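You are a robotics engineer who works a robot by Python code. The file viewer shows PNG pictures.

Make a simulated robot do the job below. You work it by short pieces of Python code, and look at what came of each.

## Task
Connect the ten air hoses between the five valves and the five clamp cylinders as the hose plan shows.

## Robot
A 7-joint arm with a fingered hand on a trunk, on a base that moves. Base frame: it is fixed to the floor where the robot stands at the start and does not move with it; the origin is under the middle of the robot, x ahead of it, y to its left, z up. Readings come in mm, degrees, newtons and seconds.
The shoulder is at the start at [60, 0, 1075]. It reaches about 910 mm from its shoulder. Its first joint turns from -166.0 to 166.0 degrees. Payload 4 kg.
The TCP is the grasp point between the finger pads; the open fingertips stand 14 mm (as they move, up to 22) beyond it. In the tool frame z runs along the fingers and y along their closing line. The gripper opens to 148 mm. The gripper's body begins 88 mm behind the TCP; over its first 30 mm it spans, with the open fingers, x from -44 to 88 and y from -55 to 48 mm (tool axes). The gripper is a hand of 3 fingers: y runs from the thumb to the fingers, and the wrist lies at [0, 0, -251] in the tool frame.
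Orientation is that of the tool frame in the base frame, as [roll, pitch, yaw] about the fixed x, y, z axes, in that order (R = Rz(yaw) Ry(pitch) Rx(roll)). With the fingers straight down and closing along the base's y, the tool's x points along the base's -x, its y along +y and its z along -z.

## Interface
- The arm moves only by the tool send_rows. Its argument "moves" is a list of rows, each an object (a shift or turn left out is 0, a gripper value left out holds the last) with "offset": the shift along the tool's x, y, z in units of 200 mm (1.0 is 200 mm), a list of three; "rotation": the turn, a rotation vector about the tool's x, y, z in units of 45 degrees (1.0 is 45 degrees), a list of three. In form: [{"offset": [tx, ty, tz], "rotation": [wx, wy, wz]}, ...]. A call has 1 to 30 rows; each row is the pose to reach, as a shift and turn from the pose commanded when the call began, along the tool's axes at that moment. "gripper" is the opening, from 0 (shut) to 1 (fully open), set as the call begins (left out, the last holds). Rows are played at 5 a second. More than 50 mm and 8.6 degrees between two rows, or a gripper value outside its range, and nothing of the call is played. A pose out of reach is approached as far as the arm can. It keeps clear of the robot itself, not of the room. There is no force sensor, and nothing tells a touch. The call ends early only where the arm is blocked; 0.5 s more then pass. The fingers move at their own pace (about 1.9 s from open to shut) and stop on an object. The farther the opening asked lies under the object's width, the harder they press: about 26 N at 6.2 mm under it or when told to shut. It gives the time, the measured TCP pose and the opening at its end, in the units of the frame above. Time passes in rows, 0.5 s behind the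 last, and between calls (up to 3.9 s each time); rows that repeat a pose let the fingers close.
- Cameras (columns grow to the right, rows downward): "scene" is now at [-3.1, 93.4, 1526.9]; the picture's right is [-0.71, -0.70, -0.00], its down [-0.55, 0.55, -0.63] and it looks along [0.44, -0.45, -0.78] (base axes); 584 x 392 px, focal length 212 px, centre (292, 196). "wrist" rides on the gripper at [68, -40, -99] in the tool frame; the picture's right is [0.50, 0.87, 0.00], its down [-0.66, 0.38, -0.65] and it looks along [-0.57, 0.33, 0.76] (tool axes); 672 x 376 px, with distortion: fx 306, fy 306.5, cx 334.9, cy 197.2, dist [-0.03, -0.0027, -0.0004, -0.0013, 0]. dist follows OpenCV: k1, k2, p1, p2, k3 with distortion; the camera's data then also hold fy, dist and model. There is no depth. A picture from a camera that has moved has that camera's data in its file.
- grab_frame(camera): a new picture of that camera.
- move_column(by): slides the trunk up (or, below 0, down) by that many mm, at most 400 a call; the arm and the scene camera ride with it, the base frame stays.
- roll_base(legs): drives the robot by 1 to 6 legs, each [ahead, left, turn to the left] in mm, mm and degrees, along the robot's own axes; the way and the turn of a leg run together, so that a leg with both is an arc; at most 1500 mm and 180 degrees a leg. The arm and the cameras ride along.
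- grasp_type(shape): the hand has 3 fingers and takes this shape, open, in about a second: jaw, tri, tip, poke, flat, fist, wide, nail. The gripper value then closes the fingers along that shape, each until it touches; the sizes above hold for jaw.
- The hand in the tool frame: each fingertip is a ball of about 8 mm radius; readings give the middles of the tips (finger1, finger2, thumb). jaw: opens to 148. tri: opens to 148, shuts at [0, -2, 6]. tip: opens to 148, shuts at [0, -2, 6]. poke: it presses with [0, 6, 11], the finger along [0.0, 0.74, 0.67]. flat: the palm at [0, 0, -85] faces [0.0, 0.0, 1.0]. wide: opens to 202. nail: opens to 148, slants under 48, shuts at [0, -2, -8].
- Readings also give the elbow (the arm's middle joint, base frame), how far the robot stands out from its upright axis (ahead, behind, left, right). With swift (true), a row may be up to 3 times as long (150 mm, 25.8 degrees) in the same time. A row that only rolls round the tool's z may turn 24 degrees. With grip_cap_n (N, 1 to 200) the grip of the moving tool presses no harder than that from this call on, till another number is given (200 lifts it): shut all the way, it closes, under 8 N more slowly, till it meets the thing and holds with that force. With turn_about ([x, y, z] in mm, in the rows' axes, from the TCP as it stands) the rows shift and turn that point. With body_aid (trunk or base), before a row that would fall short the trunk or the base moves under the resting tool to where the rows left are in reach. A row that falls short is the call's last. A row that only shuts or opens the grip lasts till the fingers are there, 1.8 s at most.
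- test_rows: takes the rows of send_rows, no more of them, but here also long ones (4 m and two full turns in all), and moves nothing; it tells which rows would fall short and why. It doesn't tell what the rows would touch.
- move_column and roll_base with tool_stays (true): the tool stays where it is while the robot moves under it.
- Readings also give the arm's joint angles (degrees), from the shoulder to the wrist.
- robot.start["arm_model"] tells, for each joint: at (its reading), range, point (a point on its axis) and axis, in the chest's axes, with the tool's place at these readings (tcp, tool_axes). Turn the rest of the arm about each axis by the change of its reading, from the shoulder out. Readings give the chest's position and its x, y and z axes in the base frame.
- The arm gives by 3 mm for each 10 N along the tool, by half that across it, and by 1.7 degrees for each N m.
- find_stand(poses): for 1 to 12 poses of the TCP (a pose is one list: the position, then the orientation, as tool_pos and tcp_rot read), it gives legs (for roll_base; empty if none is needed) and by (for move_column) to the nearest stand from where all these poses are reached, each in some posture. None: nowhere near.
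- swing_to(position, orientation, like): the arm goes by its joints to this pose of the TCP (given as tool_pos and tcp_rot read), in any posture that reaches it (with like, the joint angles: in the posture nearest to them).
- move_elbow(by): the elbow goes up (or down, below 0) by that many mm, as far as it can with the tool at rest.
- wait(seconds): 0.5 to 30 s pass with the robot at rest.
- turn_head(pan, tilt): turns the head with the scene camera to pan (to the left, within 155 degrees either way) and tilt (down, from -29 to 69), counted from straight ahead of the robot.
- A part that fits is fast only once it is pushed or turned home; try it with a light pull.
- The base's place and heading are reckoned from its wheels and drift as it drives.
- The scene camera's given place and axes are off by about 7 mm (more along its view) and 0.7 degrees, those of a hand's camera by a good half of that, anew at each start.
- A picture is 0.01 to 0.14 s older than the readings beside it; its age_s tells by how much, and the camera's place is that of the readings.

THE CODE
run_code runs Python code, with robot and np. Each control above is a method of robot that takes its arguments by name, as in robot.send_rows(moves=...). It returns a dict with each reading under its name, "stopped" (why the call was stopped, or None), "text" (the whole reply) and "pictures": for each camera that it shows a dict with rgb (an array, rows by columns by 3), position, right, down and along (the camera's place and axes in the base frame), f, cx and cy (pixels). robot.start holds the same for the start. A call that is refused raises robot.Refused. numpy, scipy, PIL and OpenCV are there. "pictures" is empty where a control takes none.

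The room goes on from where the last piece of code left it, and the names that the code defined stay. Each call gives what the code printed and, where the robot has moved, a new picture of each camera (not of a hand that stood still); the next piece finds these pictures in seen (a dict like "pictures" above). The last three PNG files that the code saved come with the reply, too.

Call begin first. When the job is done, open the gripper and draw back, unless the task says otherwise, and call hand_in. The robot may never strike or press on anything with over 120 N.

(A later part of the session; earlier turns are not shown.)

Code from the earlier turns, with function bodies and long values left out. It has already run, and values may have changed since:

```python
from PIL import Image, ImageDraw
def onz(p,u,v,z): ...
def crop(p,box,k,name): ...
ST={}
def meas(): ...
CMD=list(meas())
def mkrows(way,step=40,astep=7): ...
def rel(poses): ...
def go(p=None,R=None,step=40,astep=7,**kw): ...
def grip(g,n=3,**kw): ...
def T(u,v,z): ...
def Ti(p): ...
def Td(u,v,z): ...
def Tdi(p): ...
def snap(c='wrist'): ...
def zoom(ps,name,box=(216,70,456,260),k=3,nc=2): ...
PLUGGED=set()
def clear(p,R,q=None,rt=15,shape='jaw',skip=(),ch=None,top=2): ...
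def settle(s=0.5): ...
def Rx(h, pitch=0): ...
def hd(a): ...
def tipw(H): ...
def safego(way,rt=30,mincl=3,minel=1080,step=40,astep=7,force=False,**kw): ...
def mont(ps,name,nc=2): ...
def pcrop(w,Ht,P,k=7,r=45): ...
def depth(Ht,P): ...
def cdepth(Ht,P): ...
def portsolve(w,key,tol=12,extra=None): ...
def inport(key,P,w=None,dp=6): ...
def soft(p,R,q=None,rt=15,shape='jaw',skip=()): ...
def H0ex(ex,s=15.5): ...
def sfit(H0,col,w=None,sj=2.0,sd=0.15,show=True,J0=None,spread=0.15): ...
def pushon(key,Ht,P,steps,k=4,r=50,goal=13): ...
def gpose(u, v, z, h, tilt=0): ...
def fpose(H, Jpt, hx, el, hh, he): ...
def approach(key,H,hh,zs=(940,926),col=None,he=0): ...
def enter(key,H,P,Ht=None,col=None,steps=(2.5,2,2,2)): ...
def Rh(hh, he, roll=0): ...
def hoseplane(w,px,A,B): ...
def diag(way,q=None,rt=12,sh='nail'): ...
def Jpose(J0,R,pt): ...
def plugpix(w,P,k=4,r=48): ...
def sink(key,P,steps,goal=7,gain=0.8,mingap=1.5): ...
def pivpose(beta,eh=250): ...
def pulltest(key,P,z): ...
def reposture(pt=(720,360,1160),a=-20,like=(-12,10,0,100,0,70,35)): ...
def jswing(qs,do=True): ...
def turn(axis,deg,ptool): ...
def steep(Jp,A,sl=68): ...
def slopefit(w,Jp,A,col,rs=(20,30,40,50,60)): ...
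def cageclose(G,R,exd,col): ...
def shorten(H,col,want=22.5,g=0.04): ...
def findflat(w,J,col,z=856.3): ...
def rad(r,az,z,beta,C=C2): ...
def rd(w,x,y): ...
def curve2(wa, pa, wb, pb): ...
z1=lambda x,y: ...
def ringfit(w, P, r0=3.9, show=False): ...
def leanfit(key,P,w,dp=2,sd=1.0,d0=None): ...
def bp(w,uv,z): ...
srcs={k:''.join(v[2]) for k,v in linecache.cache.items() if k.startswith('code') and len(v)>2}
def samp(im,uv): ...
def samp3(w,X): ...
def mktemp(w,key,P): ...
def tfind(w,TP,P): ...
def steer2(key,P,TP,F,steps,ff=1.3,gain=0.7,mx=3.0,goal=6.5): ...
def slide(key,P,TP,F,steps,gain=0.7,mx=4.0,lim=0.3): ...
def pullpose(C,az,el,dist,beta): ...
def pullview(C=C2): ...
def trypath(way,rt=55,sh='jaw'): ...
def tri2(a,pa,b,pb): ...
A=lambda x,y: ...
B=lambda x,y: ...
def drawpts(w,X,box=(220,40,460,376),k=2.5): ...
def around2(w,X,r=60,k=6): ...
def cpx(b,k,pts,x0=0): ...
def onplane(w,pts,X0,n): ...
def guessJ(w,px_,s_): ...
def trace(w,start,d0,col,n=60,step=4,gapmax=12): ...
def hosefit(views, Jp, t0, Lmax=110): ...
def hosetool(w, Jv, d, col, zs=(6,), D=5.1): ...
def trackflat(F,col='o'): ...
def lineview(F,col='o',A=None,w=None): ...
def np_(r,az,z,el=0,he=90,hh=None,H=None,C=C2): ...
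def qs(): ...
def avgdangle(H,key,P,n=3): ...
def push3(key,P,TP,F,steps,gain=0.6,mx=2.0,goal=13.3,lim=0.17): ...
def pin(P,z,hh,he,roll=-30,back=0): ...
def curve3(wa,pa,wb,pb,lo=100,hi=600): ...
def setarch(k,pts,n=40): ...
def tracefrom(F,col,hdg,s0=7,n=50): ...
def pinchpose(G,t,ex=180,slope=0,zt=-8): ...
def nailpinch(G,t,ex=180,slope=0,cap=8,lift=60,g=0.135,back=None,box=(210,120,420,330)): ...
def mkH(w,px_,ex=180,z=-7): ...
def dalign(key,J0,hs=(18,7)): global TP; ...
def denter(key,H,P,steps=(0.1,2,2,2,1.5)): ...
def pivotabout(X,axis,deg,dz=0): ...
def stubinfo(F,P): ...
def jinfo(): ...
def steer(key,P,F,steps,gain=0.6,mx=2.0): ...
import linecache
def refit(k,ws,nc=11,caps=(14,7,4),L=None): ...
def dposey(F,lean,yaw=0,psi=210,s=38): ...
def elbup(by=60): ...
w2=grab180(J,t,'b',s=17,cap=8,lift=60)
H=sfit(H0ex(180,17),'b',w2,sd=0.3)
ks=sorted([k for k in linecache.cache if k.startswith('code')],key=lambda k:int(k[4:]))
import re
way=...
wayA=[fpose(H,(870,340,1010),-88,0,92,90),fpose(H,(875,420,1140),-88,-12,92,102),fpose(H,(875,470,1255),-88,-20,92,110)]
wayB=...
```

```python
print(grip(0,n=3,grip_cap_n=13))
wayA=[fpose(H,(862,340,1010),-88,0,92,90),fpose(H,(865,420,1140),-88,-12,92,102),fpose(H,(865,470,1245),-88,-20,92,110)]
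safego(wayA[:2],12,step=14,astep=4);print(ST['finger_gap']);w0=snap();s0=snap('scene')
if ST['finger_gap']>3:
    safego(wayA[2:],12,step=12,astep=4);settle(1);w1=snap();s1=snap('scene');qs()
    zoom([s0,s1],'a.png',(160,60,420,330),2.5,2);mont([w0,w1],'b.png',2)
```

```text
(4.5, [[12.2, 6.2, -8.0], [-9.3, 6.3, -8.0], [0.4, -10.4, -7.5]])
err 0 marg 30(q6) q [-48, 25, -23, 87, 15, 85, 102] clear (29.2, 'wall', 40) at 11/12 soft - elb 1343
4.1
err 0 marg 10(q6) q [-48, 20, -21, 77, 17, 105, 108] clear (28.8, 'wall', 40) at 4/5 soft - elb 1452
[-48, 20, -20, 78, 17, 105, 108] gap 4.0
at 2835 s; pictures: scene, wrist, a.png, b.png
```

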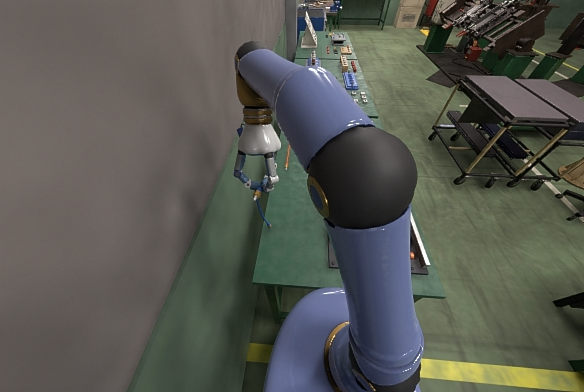

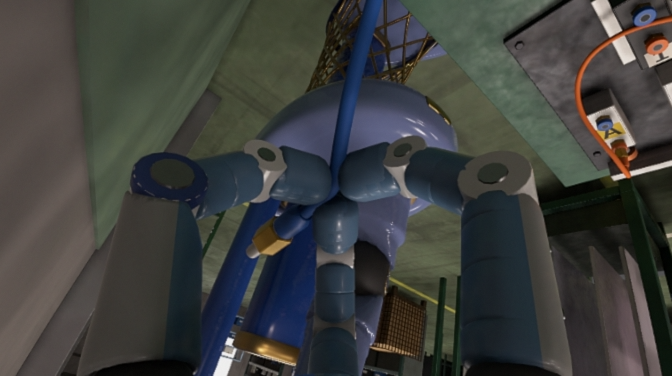

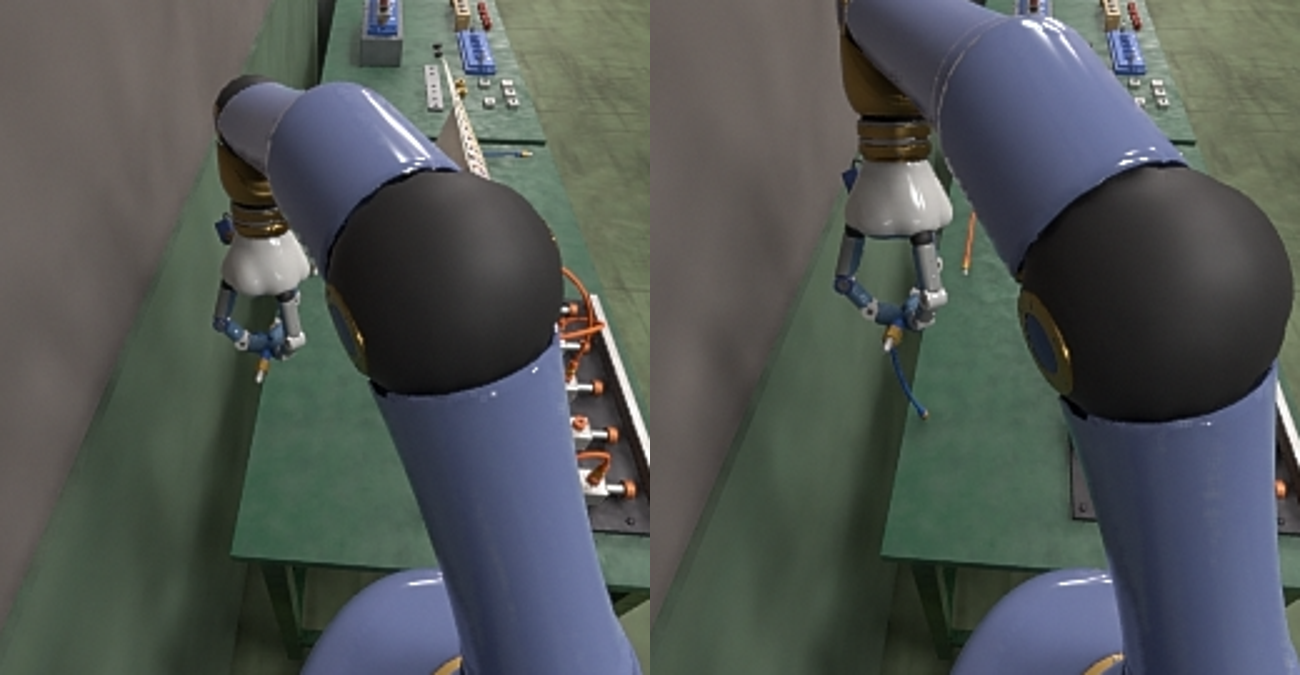

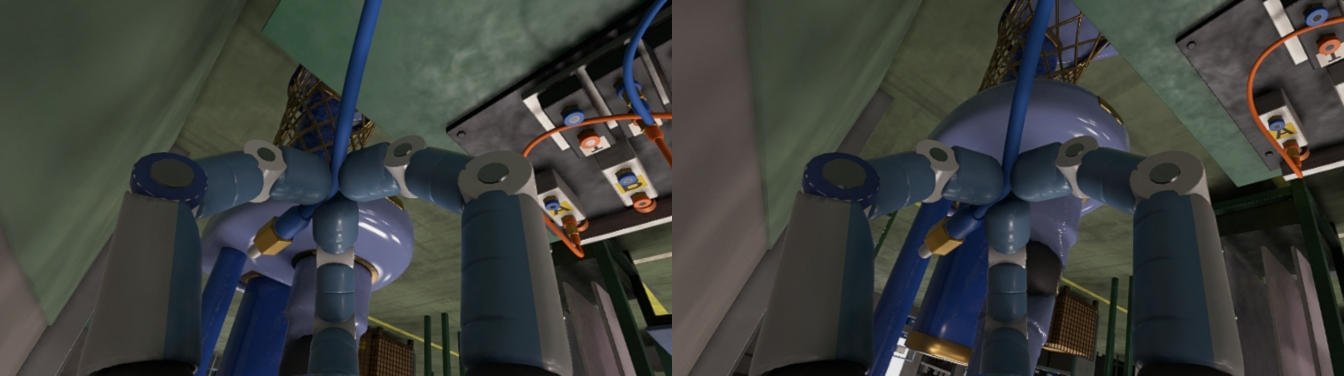

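```python
print(Ti(onz(s1,270,227,853)))
safego(wayB[:3],12,step=14,astep=4);settle(0.5);s2=snap('scene');qs()
if ST['finger_gap']>3:
    safego(wayB[3:5],12,step=12,astep=4);settle(1);s3=snap('scene');qs()
    zoom([s2,s3],'a.png',(200,60,460,330),2.5,2);H=sfit(H,'b');Image.fromarray(H['img']).save('b.png')
```

```text
[906.4 330.3 852.1]
err 0 marg 6(q6) q [-23, 5, -19, 96, 13, 76, 2] clear (28.5, 'wall', 40) at 0/21 soft - elb 1459
[-23, 5, -18, 97, 13, 76, 2] gap 3.8
err 0 marg 8(q6) q [16, 35, -24, 107, 66, 107, -70] clear (150.9, '2o', 19) at 14/15 soft - elb 1414
[15, 35, -24, 107, 66, 107, -70] gap 3.9
hold tip [-62.4 -15.3  -3.4] J [-17.7  -4.6  -4. ] d [-97.2 -23.4   1.2] world [-21.1   9.9 -97.2] score 71.2 81 sd [0.5 0.1 0.4] gap 3.9
at 2846 s; pictures: scene, wrist, a.png, b.png
```

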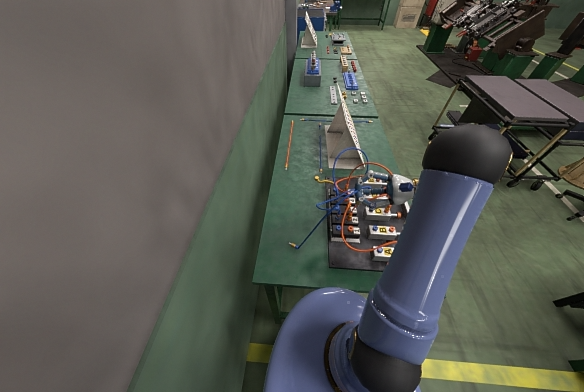

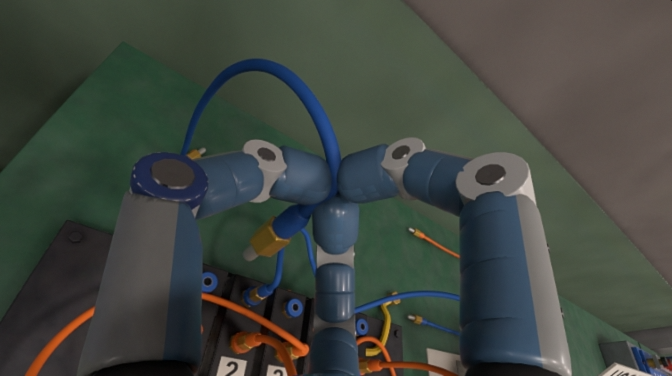

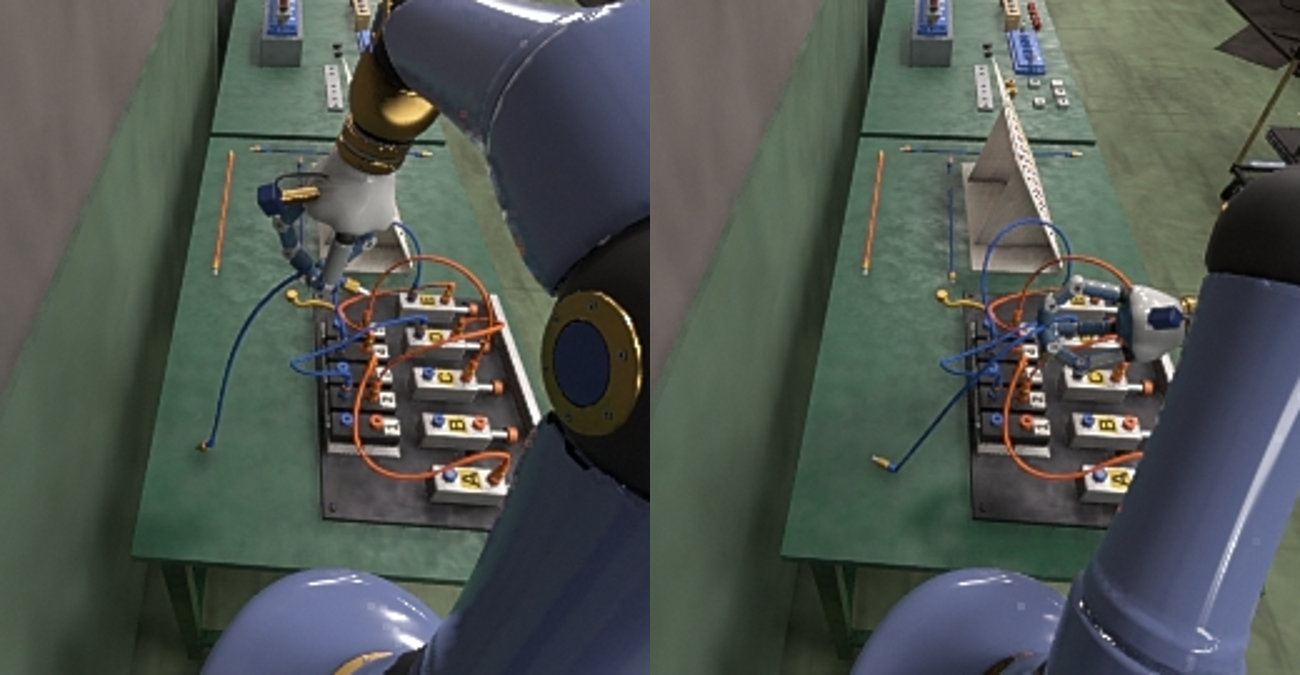

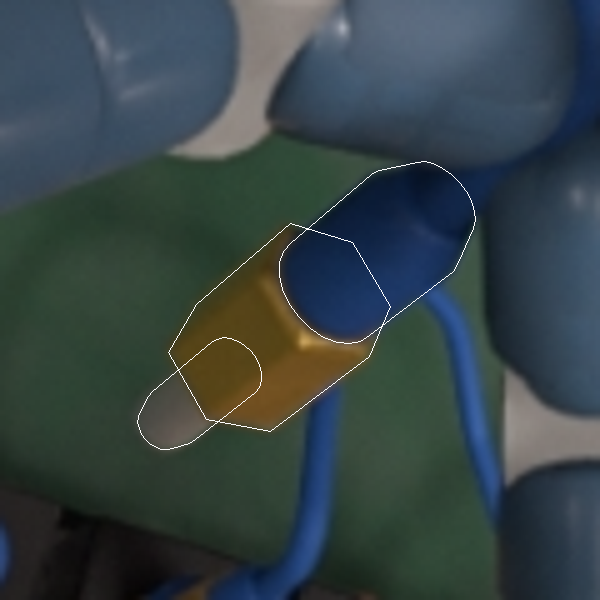

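```python
for hh in (168,176):
    way=[fpose(H,(530,355,1060),0,90,hh,0),fpose(H,(481,337,1000),0,90,hh,0),fpose(H,(481,335,946),0,90,hh,0)]
    q=diag(way);print(clear(*way[-1],q,12,'nail',top=4))
```

```text
[ 534.  354. 1078.] wr [ 289.  406. 1081.] [31, 52, -17, 99, 69, 114, -82] err 0 (85.2, 'Ao', 36) [(18, 'Do2o', 18), (65, 'Ao3o', 36)]
[ 485.  336. 1018.] wr [ 240.  388. 1021.] [38, 64, -12, 83, 67, 114, -79] err 0 (53.2, 'Ao', 34) [(25, 'Do2o', 3), (27, 'Ao3o', 31)]
[485. 334. 964.] wr [240. 386. 967.] [38, 72, -12, 78, 67, 112, -81] err 0 (7.7, 'Bo', 21) [(17, 'Ao3o', 33), (50, 'Do2o', 7)]
[(7.7, 'Bo', 21), (13.0, 'Ao', 34), (17.5, 'cylB', 19), (21.3, 'Bb', 15)]
[ 534.  354. 1078.] wr [ 284.  372. 1081.] [35, 54, -9, 92, 61, 114, -78] err 0 (90.8, 'Ao', 36) [(13, 'Do2o', 19), (73, 'Ao3o', 36)]
[ 485.  336. 1018.] wr [ 235.  354. 1021.] [42, 67, -3, 75, 58, 114, -74] err 0 (50.8, 'Co', 19) [(23, 'Do2o', 5), (31, 'Ao3o', 31)]
[485. 334. 964.] wr [235. 352. 967.] [42, 75, -3, 69, 58, 113, -76] err 0 (13.7, 'Bo', 21) [(23, 'Ao3o', 33), (47, 'Do2o', 7)]
[(13.7, 'Bo', 21), (20.1, 'cylB', 19), (20.3, 'Ao', 33), (21.3, 'Bb', 15)]
at 2846 s; pictures: none, as the robot has not moved
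```

```python
elbup(40)
hh=172
way=[fpose(H,(530,360,1065),0,90,hh,0),fpose(H,(481,339,1000),0,90,hh,0),fpose(H,(481,335,946),0,90,hh,0)]
q=diag(way)
print(robot.test_rows(moves=rel(mkrows(way,25,5)))['text'][:800])
```

```text
[28, 33, -8, 107, 61, 101, -66] gap 3.9
elbow [ 513.  565. 1418.]
[ 534.  359. 1083.] wr [ 286.  394. 1086.] [38, 51, -7, 97, 62, 111, -78] err 0 (91.1, 'Ao', 36) [(18, 'Do2o', 19), (71, 'Ao3o', 36)]
[ 485.  338. 1018.] wr [ 237.  373. 1021.] [41, 65, -7, 80, 62, 113, -76] err 0 (53.5, 'Ao', 33) [(26, 'Do2o', 3), (27, 'Ao3o', 31)]
[485. 334. 964.] wr [237. 369. 967.] [41, 73, -7, 74, 62, 112, -78] err 0 (10.5, 'Bo', 21) [(19, 'Ao3o', 33), (48, 'Do2o', 7)]
every row is in reach
fingertips at the last pose, as now bent (base frame): [[572.0, 160.0, 976.0], [570.0, 156.0, 960.0], [578.0, 171.0, 964.0]]
at 2847 s; pictures: scene, wrist
```

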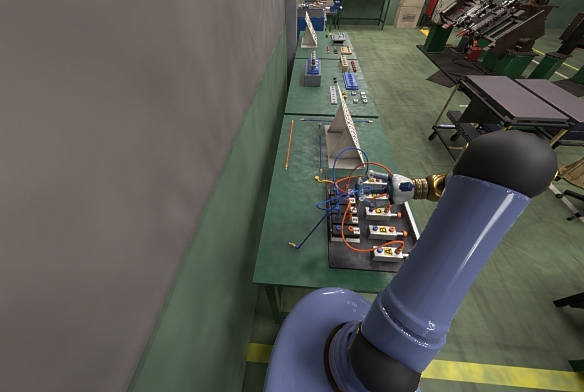

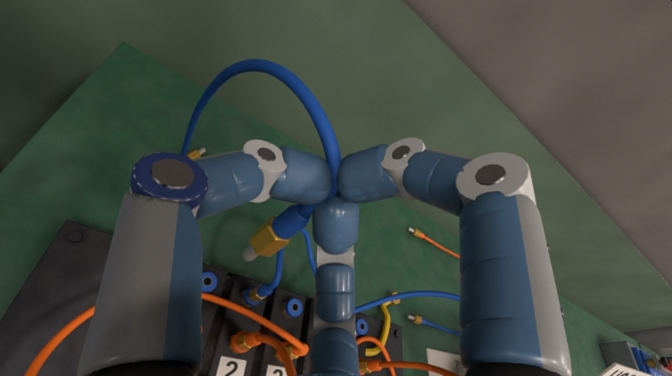

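```python
safego(way[:2],12,step=10,astep=3);settle(1);qs();H=sfit(H,'b');P=portsolve(H['w'],'Bb');print('tip-P',Tdi(tipw(H)[0]-P))
Image.fromarray(H['img']).save('b.png');crop(snap('scene'),(250,150,450,300),5,'a.png')
```

```text
err 0 marg 2(q6) q [41, 65, -7, 80, 62, 113, -76] clear (53.5, 'Ao', 33) at 7/8 soft (17, 'Do2o', 19) elb 1264
[52, 66, 11, 80, 51, 104, -70] gap 3.9
hold tip [-61.  -17.2  -5.4] J [-16.8  -4.8  -5. ] d [-96.3 -27.   -0.9] world [ -1.9   3.8 -99.9] score 49.8 61 sd [0.7 0.2 0.6] gap 3.9
solve n 2 True d [-1.7 -0.2  0.1] rot [-0. -0.  0.] rms 0.0
tip-P [-3.6  6.9 40.7]
at 2852 s; pictures: scene, wrist, b.png, a.png
```

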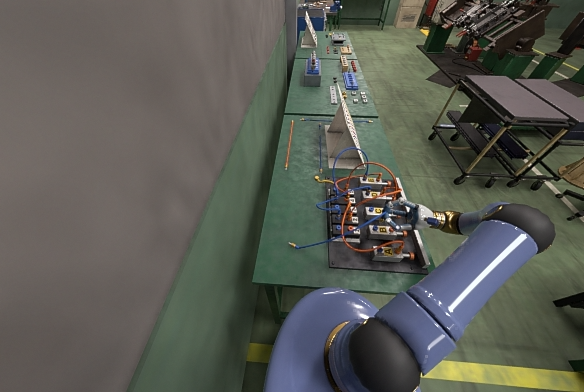

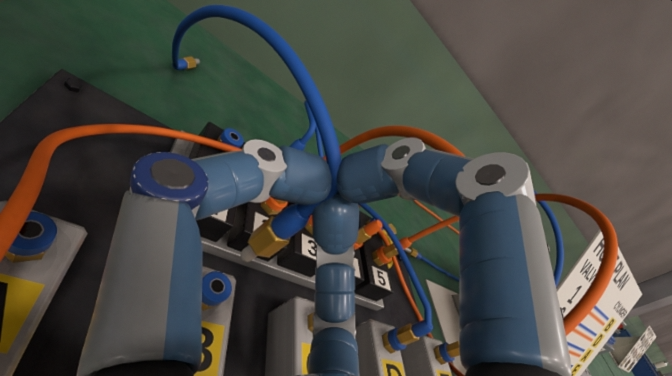

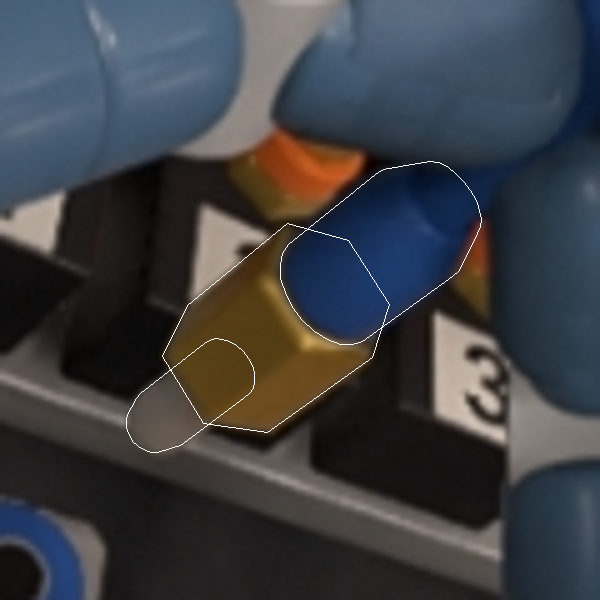

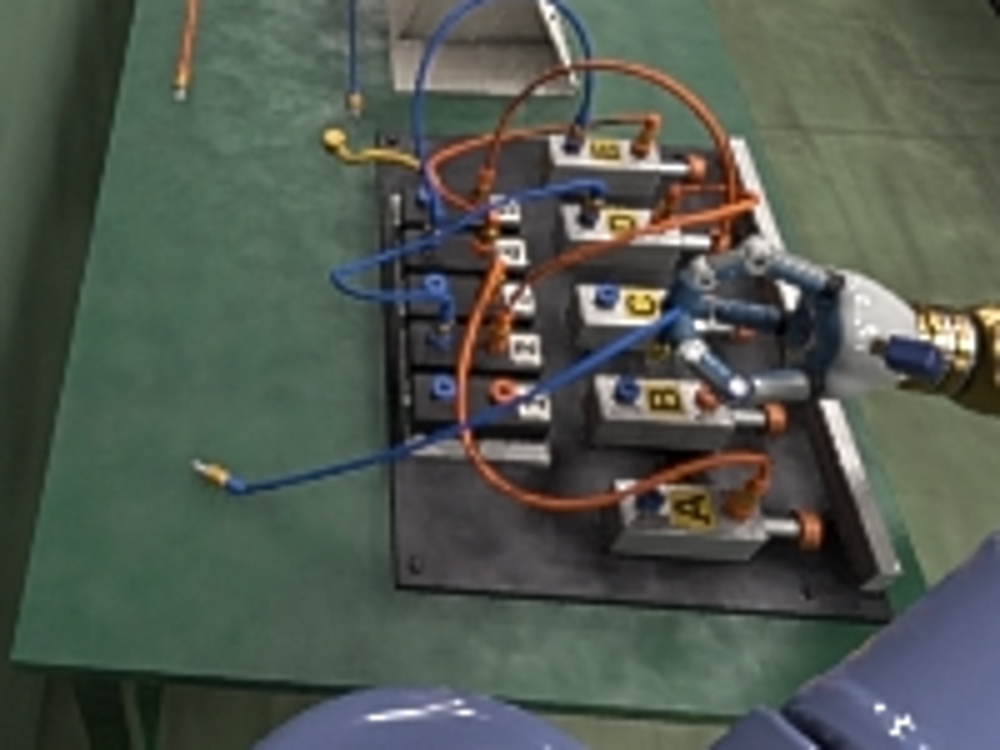

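```python
H,P=approach('Bb',H,172);qs();print(clear(*meas(),None,12,'nail',top=3))
```

```text
solve n 2 True d [-1.7 -0.2  0.1] rot [-0. -0.  0.] rms 0.0
err 0 marg 11(q6) q [52, 69, 12, 77, 51, 104, -72] clear (39.9, 'Ao', 33) at 0/1 soft (20, 'Ao3o', 31) elb 1244
hold tip [-61.9 -17.2  -5. ] J [-17.7  -4.7  -4.2] d [-96.2 -27.1  -1.7] world [  -1.2    0.1 -100. ] score 48.9 65 sd [0.5 0.1 0.5] gap 3.9
solve n 2 True d [ 0.6 -1.   0.1] rot [0.  0.  0.1] rms 0.0
err 0 marg 11(q6) q [52, 71, 12, 76, 51, 104, -73] clear (29.8, 'Ao', 34) at 0/1 soft (16, 'Ao3o', 31) elb 1232
hold tip [-62.  -17.1  -4.9] J [-17.7  -4.8  -4.4] d [-96.4 -26.7  -1.1] world [   0.4   -0.3 -100. ] score 51.8 71 sd [0.5 0.1 0.4] gap 3.9
solve n 1 True d [-1.6 -0.8 -0.1] rot [0. 0. 0.] rms 0.0
tip-P [-0.2 -1.6 12.2]
[52, 71, 12, 76, 51, 104, -73] gap 3.9
[(31.3, 'Ao', 34), (34.7, 'Bo', 21), (39.6, 'Co', 19)]
at 2856 s; pictures: scene, wrist, b.png, a.png
```

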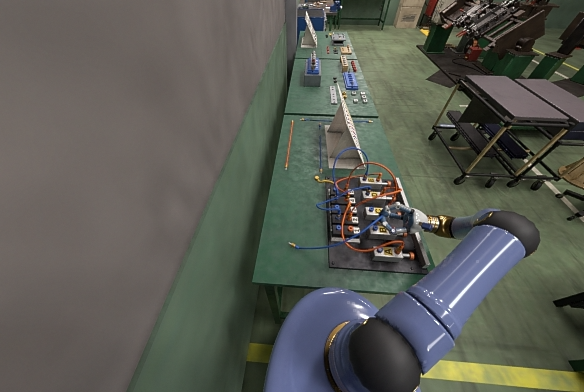

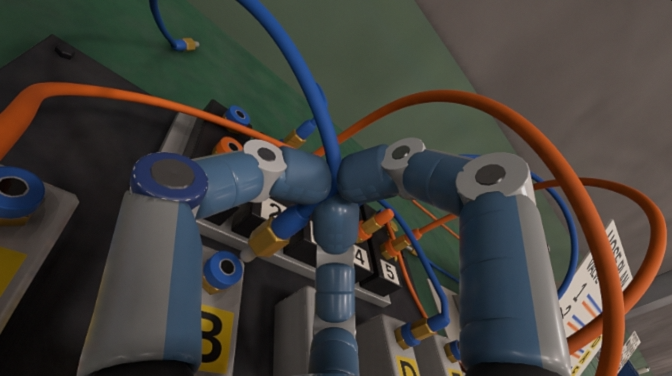

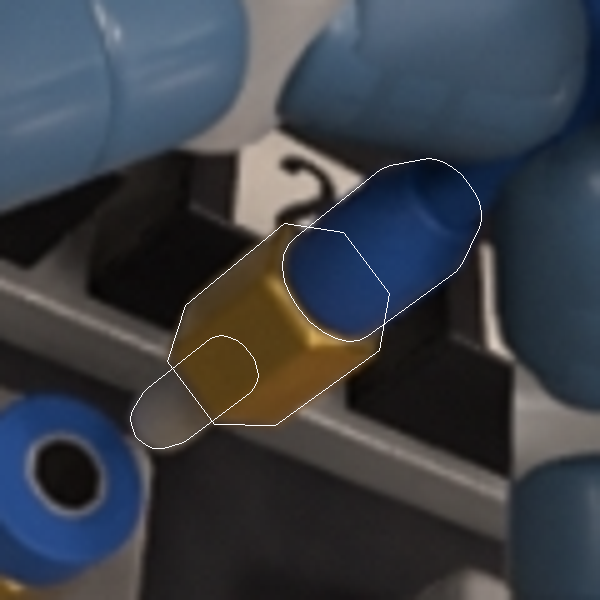

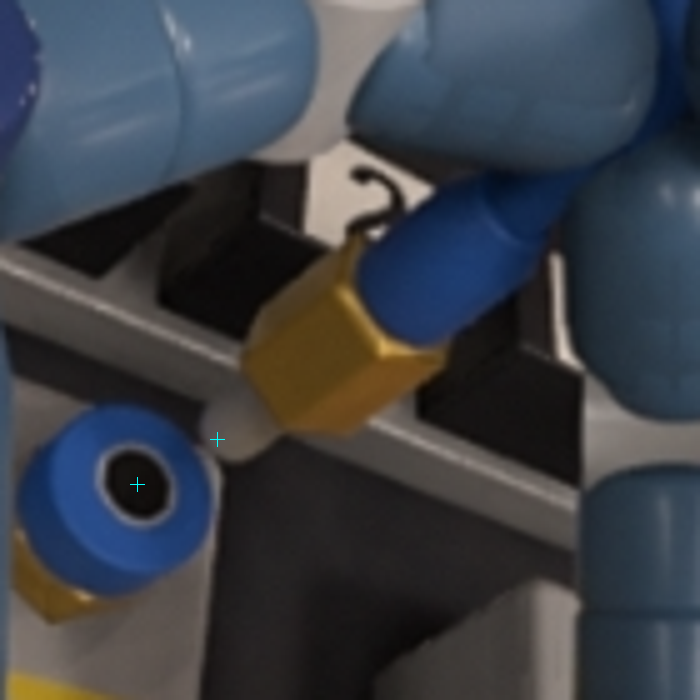

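```python
Ht,P=enter('Bb',H,P)
```

```text
P-tip [ 0.1 -0.4 -5.2]
cmd -0.0 meas 0.1 lag [-0.8 -1.2 -0.1] gap 3.9
cmd 2.0 meas 0.6 lag [ 0.4 -0.1  1.4] gap 3.9
cmd 4.0 meas 2.4 lag [ 0.5 -1.2  1.6] gap 3.9
cmd 6.0 meas 5.0 lag [ 0.2 -0.5  1. ] gap 3.9
at 2863 s; pictures: scene, wrist, a.png
```

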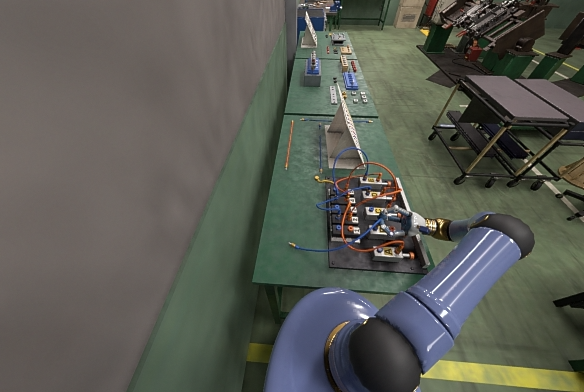

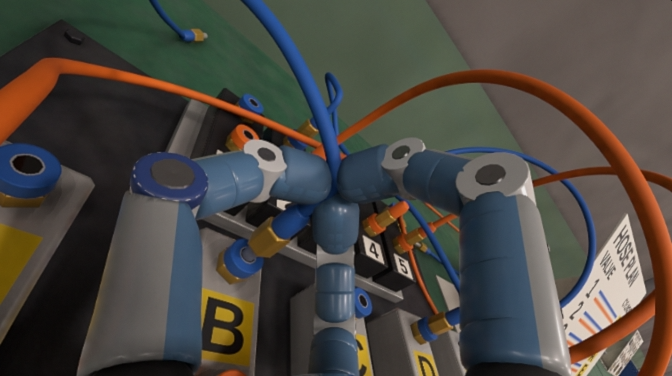

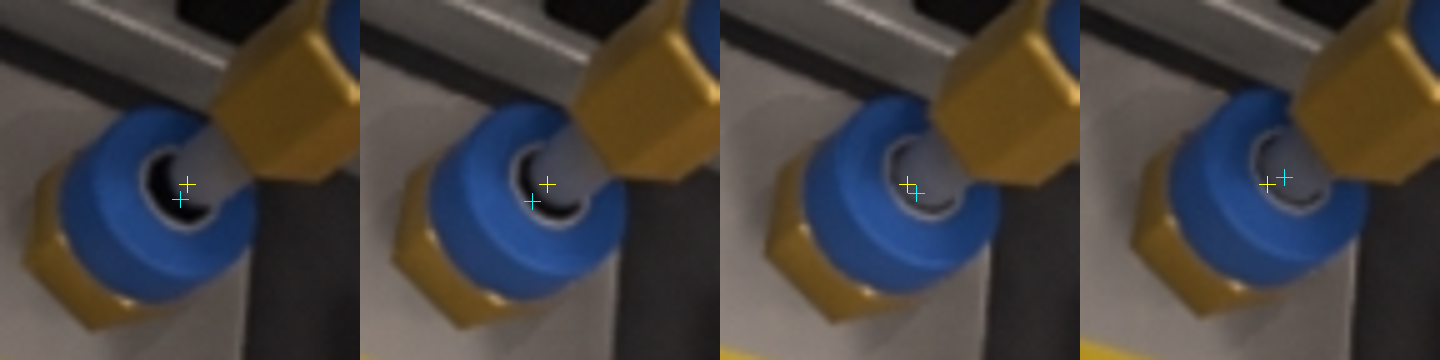

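```python
print(grip(0,n=2,grip_cap_n=18))
F=pushon('Bb',Ht,P,(2.5,2.5,2.5,2.5))
```

```text
(3.9, [[9.0, 5.6, -7.5], [-7.9, 5.8, -9.2], [0.4, -10.4, -7.5]])
cmd 8.5 meas 7.0 lag [ 0.3 -0.6  1.5] gap 3.8  depth 2.3 lean(top) [-3.   3.6] score 61.4 73
cmd 11.0 meas 8.2 lag [-0.1 -0.8  2.8] gap 3.8  depth 4.9 lean(top) [-2.5  3.3] score 55.9 66
cmd 13.5 meas 10.4 lag [ 0.7 -0.1  3.1] gap 3.6  depth 6.9 lean(top) [-1.3  3.4] score 48.8 58
cmd 16.0 meas 11.5 lag [ 1.6 -2.1  4.5] gap 3.4  depth 8.2 lean(top) [-0.9  3. ] score 47.7 58
at 2866 s; pictures: scene, wrist, a.png
```

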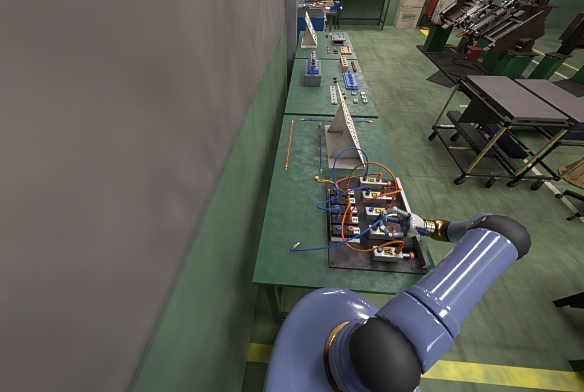

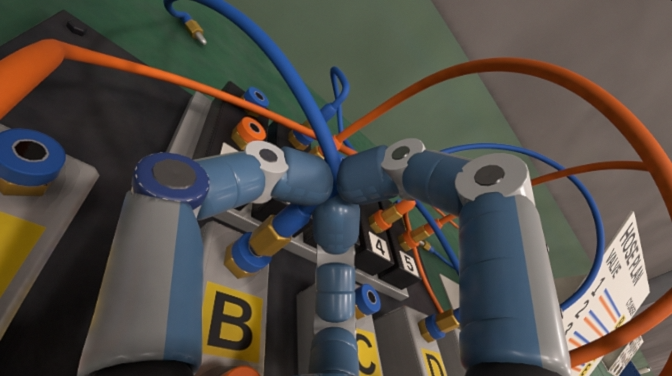

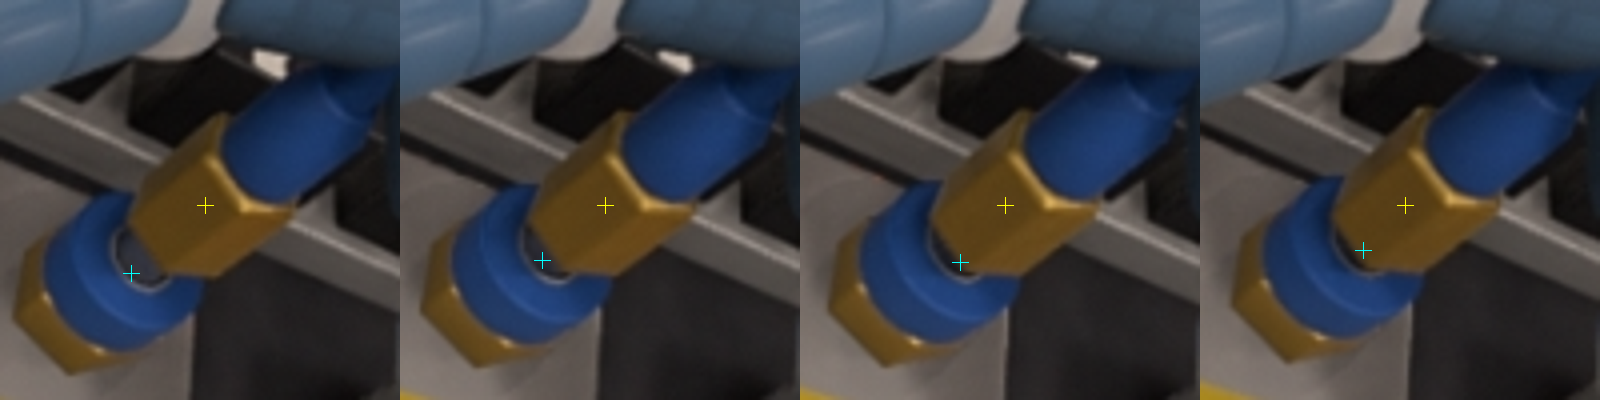

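```python
go(CMD[0]+Td(0.3,-1,0),step=1)
F=pushon('Bb',Ht,P,(2.5,2.5,2.5))
```

```text
cmd 18.5 meas 13.2 lag [ 0.5 -0.7  5.3] gap 3.4  depth 7.5 lean(top) [-1.7  3. ] score 62.5 71
cmd 21.0 meas 16.8 lag [ 1.7 -1.5  4.2] gap 3.6  depth 14.7 lean(top) [-0.1  1.2] score 49.1 58
cmd 23.5 meas 17.4 lag [-0.  -1.   6.1] gap 3.6  depth 12.3 lean(top) [-1.2  1.9] score 50.8 58
at 2869 s; pictures: scene, wrist, a.png
```

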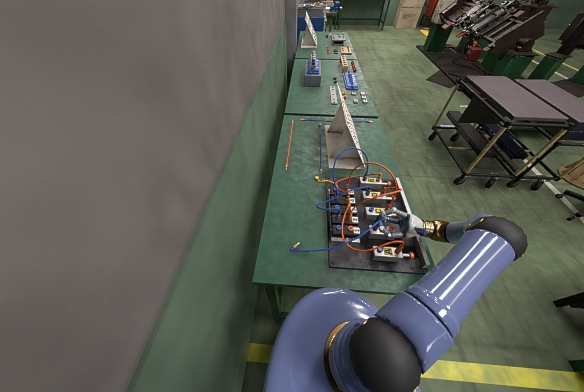

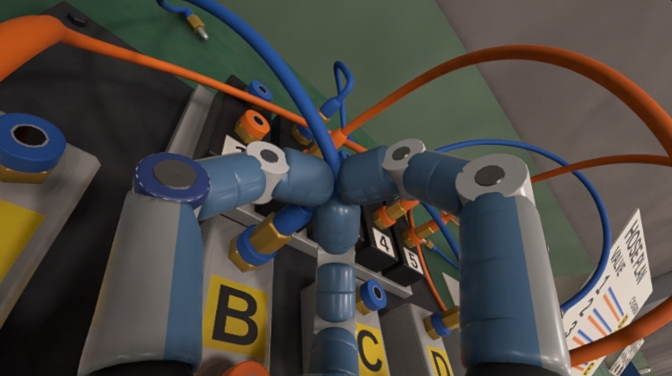

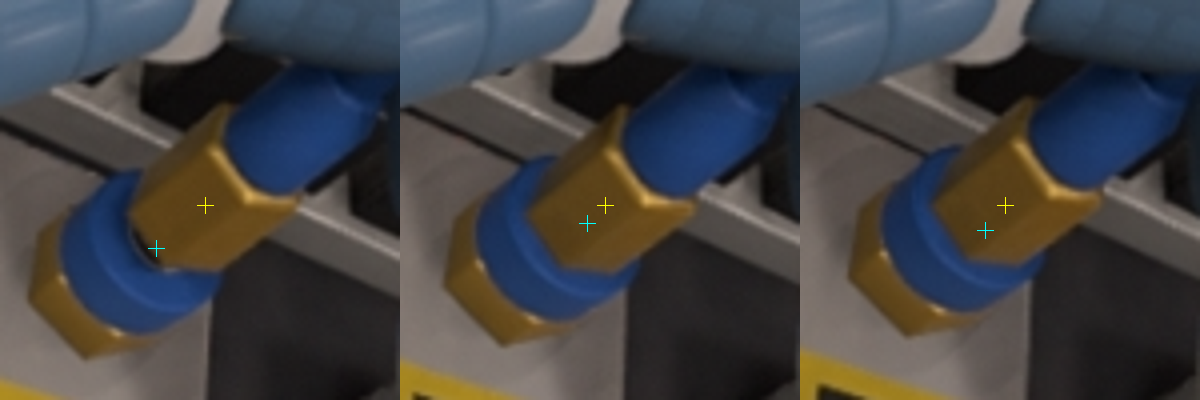

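```python
z=CMD[1][:,2];c=CMD[0]+[0,0,23.5-17]
for b,u_ in ((0,0),(15,3),(15,10),(30,20),(45,25)): print(b,u_,clear(c-b*z+[0,0,u_],CMD[1],None,24,'nail',skip=('Bb',),top=2),soft(c-b*z+[0,0,u_],CMD[1],None,24,'nail')[:2])
def pullrel(key,Ht,P,d0=17,g=0.17):
    ims=[]
    for dd in (d0,d0-5,d0-1):
        go(CMD[0]-[0,0,dd-cdepth(Ht,P)],step=2);w=snap();print('pull cmd %.1f meas %.1f'%(cdepth(Ht,P),depth(Ht,P)),'gap',ST['finger_gap'],end=' ');F=inport(key,P,w,dp=12);ims.append(pcrop(w,dict(tip=Ht['tip']-20*Ht['d'],d=Ht['d']),P,4,50))
    grip(g,n=4);w=snap();ims.append(pcrop(w,dict(tip=Ht['tip']-20*Ht['d'],d=Ht['d']),P,4,50));mont(ims,'a.png',4);PLUGGED.add(key)
pullrel('Bb',Ht,P)
```

```text
0 0 [(10.6, 'Bo', 22), (12.3, 'Ao', 33)] [(16, 'Ao3o', 33), (41, 'Do2o', 7)]
15 3 [(6.3, 'Ao', 33), (13.6, 'Bo', 21)] [(11, 'Ao3o', 31), (43, 'Co5o', 19)]
15 10 [(8.0, 'Ao', 33), (17.1, 'Bo', 21)] [(8, 'Ao3o', 31), (40, 'Co5o', 19)]
30 20 [(7.9, 'Ao', 31), (24.1, 'Bo', 19)] [(3, 'Ao3o', 31), (40, 'Co5o', 19)]
45 25 [(11.9, 'Ao', 31), (29.0, 'Bo', 18)] [(12, 'Ao3o', 31), (46, 'Co5o', 19)]
pull cmd 17.0 meas 16.3 gap 3.3 depth 12.1 lean(top) [-1.   1.6] score 51.2 59
pull cmd 12.0 meas 13.3 gap 3.4 depth 11.5 lean(top) [-2.   2.2] score 56.6 68
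pull cmd 16.0 meas 14.1 gap 3.4 depth 11.3 lean(top) [-2.5  2.5] score 51.7 59
at 2873 s; pictures: scene, wrist, a.png
```

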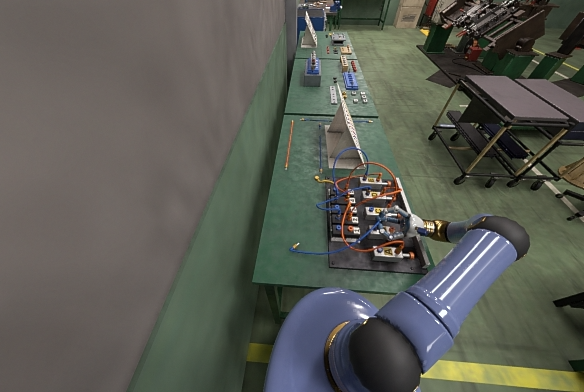

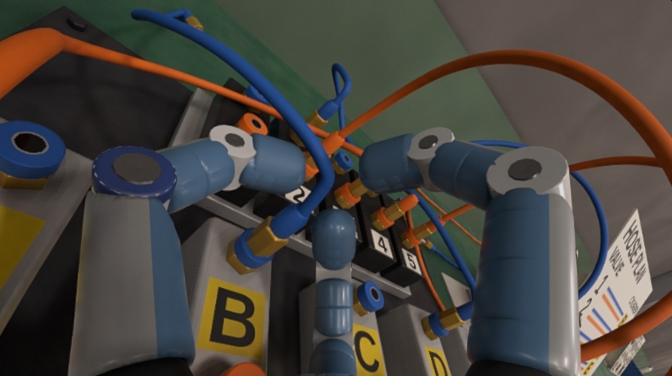

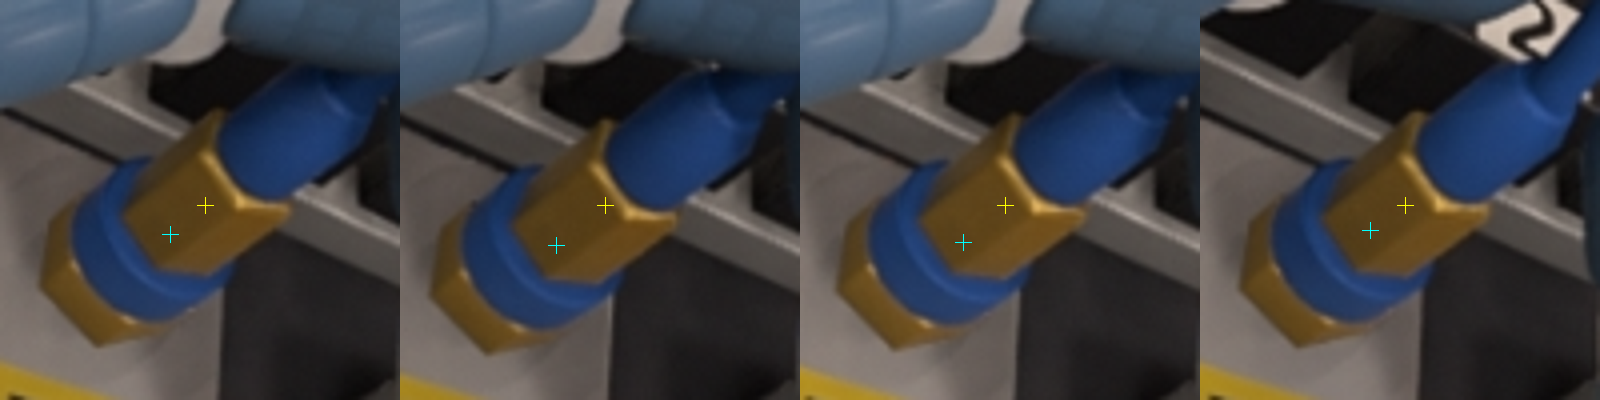

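```python
c=CMD[0].copy();R=CMD[1].copy();z=R[:,2]
way=[(c-15*z+Td(0,-3,6),R),(c-40*z+Td(0,-8,18),R),(c-75*z+Td(0,-8,35),R)]
diag(way,rt=22);safego(way,22,step=8);settle();w=snap();F=inport('Bb',P,w,dp=13);Image.fromarray(F['img']).save('b.png');qs();vb=[w]
```

```text
[472. 333. 969.] wr [224. 368. 964.] [53, 76, 12, 70, 50, 106, -72] err 0 (9.4, 'Bb', 12) [(13, 'Ao3o', 31), (39, 'Co5o', 19)]
[448. 331. 980.] wr [199. 366. 976.] [54, 77, 12, 65, 50, 109, -69] err 0 (13.3, 'Ao', 31) [(16, 'Ao3o', 31), (38, 'Co5o', 19)]
[413. 336. 997.] wr [164. 371. 992.] [56, 78, 12, 58, 49, 114, -65] err 0 (37.2, 'Ao', 31) [(40, 'Ao3o', 29), (55, 'Co5o', 17)]
err 0 marg 1(q6) q [56, 78, 12, 58, 49, 114, -65] clear (9.4, 'Bb', 12) at 0/5 soft (11, 'Ao3o', 31) elb 1193
depth 10.3 lean(top) [  0.5 -11.8] score 10.1 12
[60, 79, 21, 58, 42, 111, -61] gap 25.7
at 2876 s; pictures: scene, wrist, b.png
```

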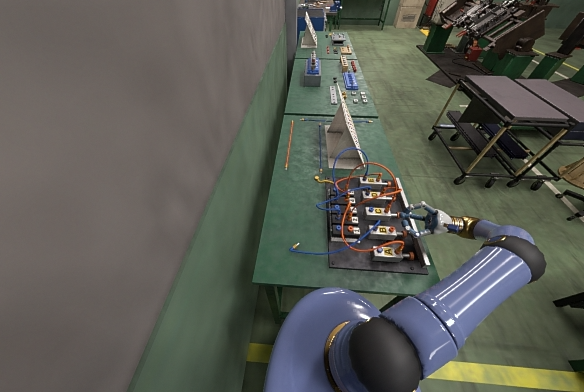

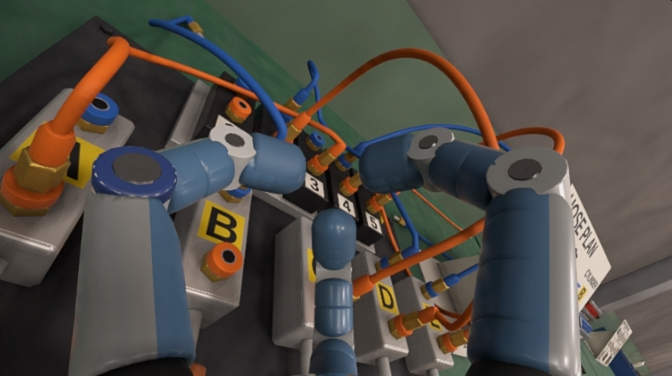

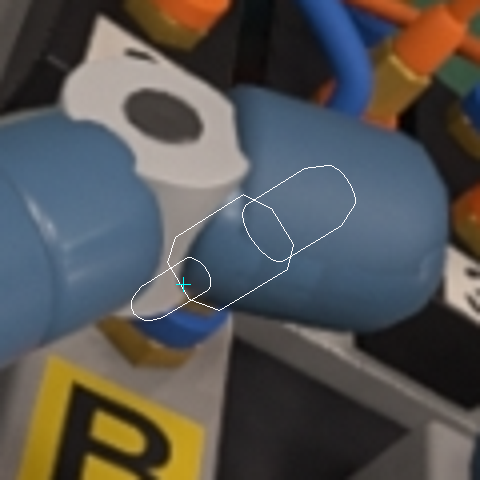

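```python
setarch('Bbt',[(480,335,944),(485,338,975),(530,355,1020),(620,385,1015),(720,420,950),(815,450,862)])
way=[(T(400,350,1070),Rh(175,20,0)),(T(450,340,1150),Rh(178,55,0)),(T(560,330,1160),Rx(hd(10),0)),(T(700,330,1120),Rx(hd(70),0)),(T(800,350,1060),Rx(hd(130),0)),(T(835,420,1000),Rx(hd(185),0))]
q=diag(way,rt=22)
```

```text
Bbt len 450
[ 400.  350. 1070.] wr [ 165.  371. 1156.] [57, 58, 14, 67, 37, 106, -46] err 0 (119.0, 'Co', 15) [(71, 'Do2o', 1), (97, 'Co5o', 15)]
[ 450.  340. 1150.] wr [ 306.  345. 1356.] [45, 29, 11, 81, 24, 90, -37] err 0 (194.1, 'Bb', 15) [(84, 'Do2o', 15), (121, 'Co5o', 15)]
[ 560.  330. 1160.] wr [ 560.  330. 1411.] [20, 13, 15, 96, -3, 72, -15] err 0 (213.7, '2o', 0) [(111, 'Do2o', 15), (132, 'Bbt', 24)]
[ 700.  330. 1120.] wr [ 700.  330. 1371.] [12, 16, 28, 100, -8, 66, -52] err 0 (183.2, '2b', 24) [(119, 'Bbt', 27), (151, 'Db2b', 12)]
[ 800.  350. 1060.] wr [ 800.  350. 1311.] [7, 25, 40, 103, -19, 59, -90] err 0 (105.2, 'wall', 19) [(129, 'Db2b', 27), (132, 'Bbt', 3)]
[ 835.  420. 1000.] wr [ 835.  420. 1251.] [9, 29, 52, 117, -30, 48, -125] err 0 (77.7, 'wall', 19) [(87, 'Bbt', 3), (156, 'Db2b', 40)]
at 2876 s; pictures: none, as the robot has not moved
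```

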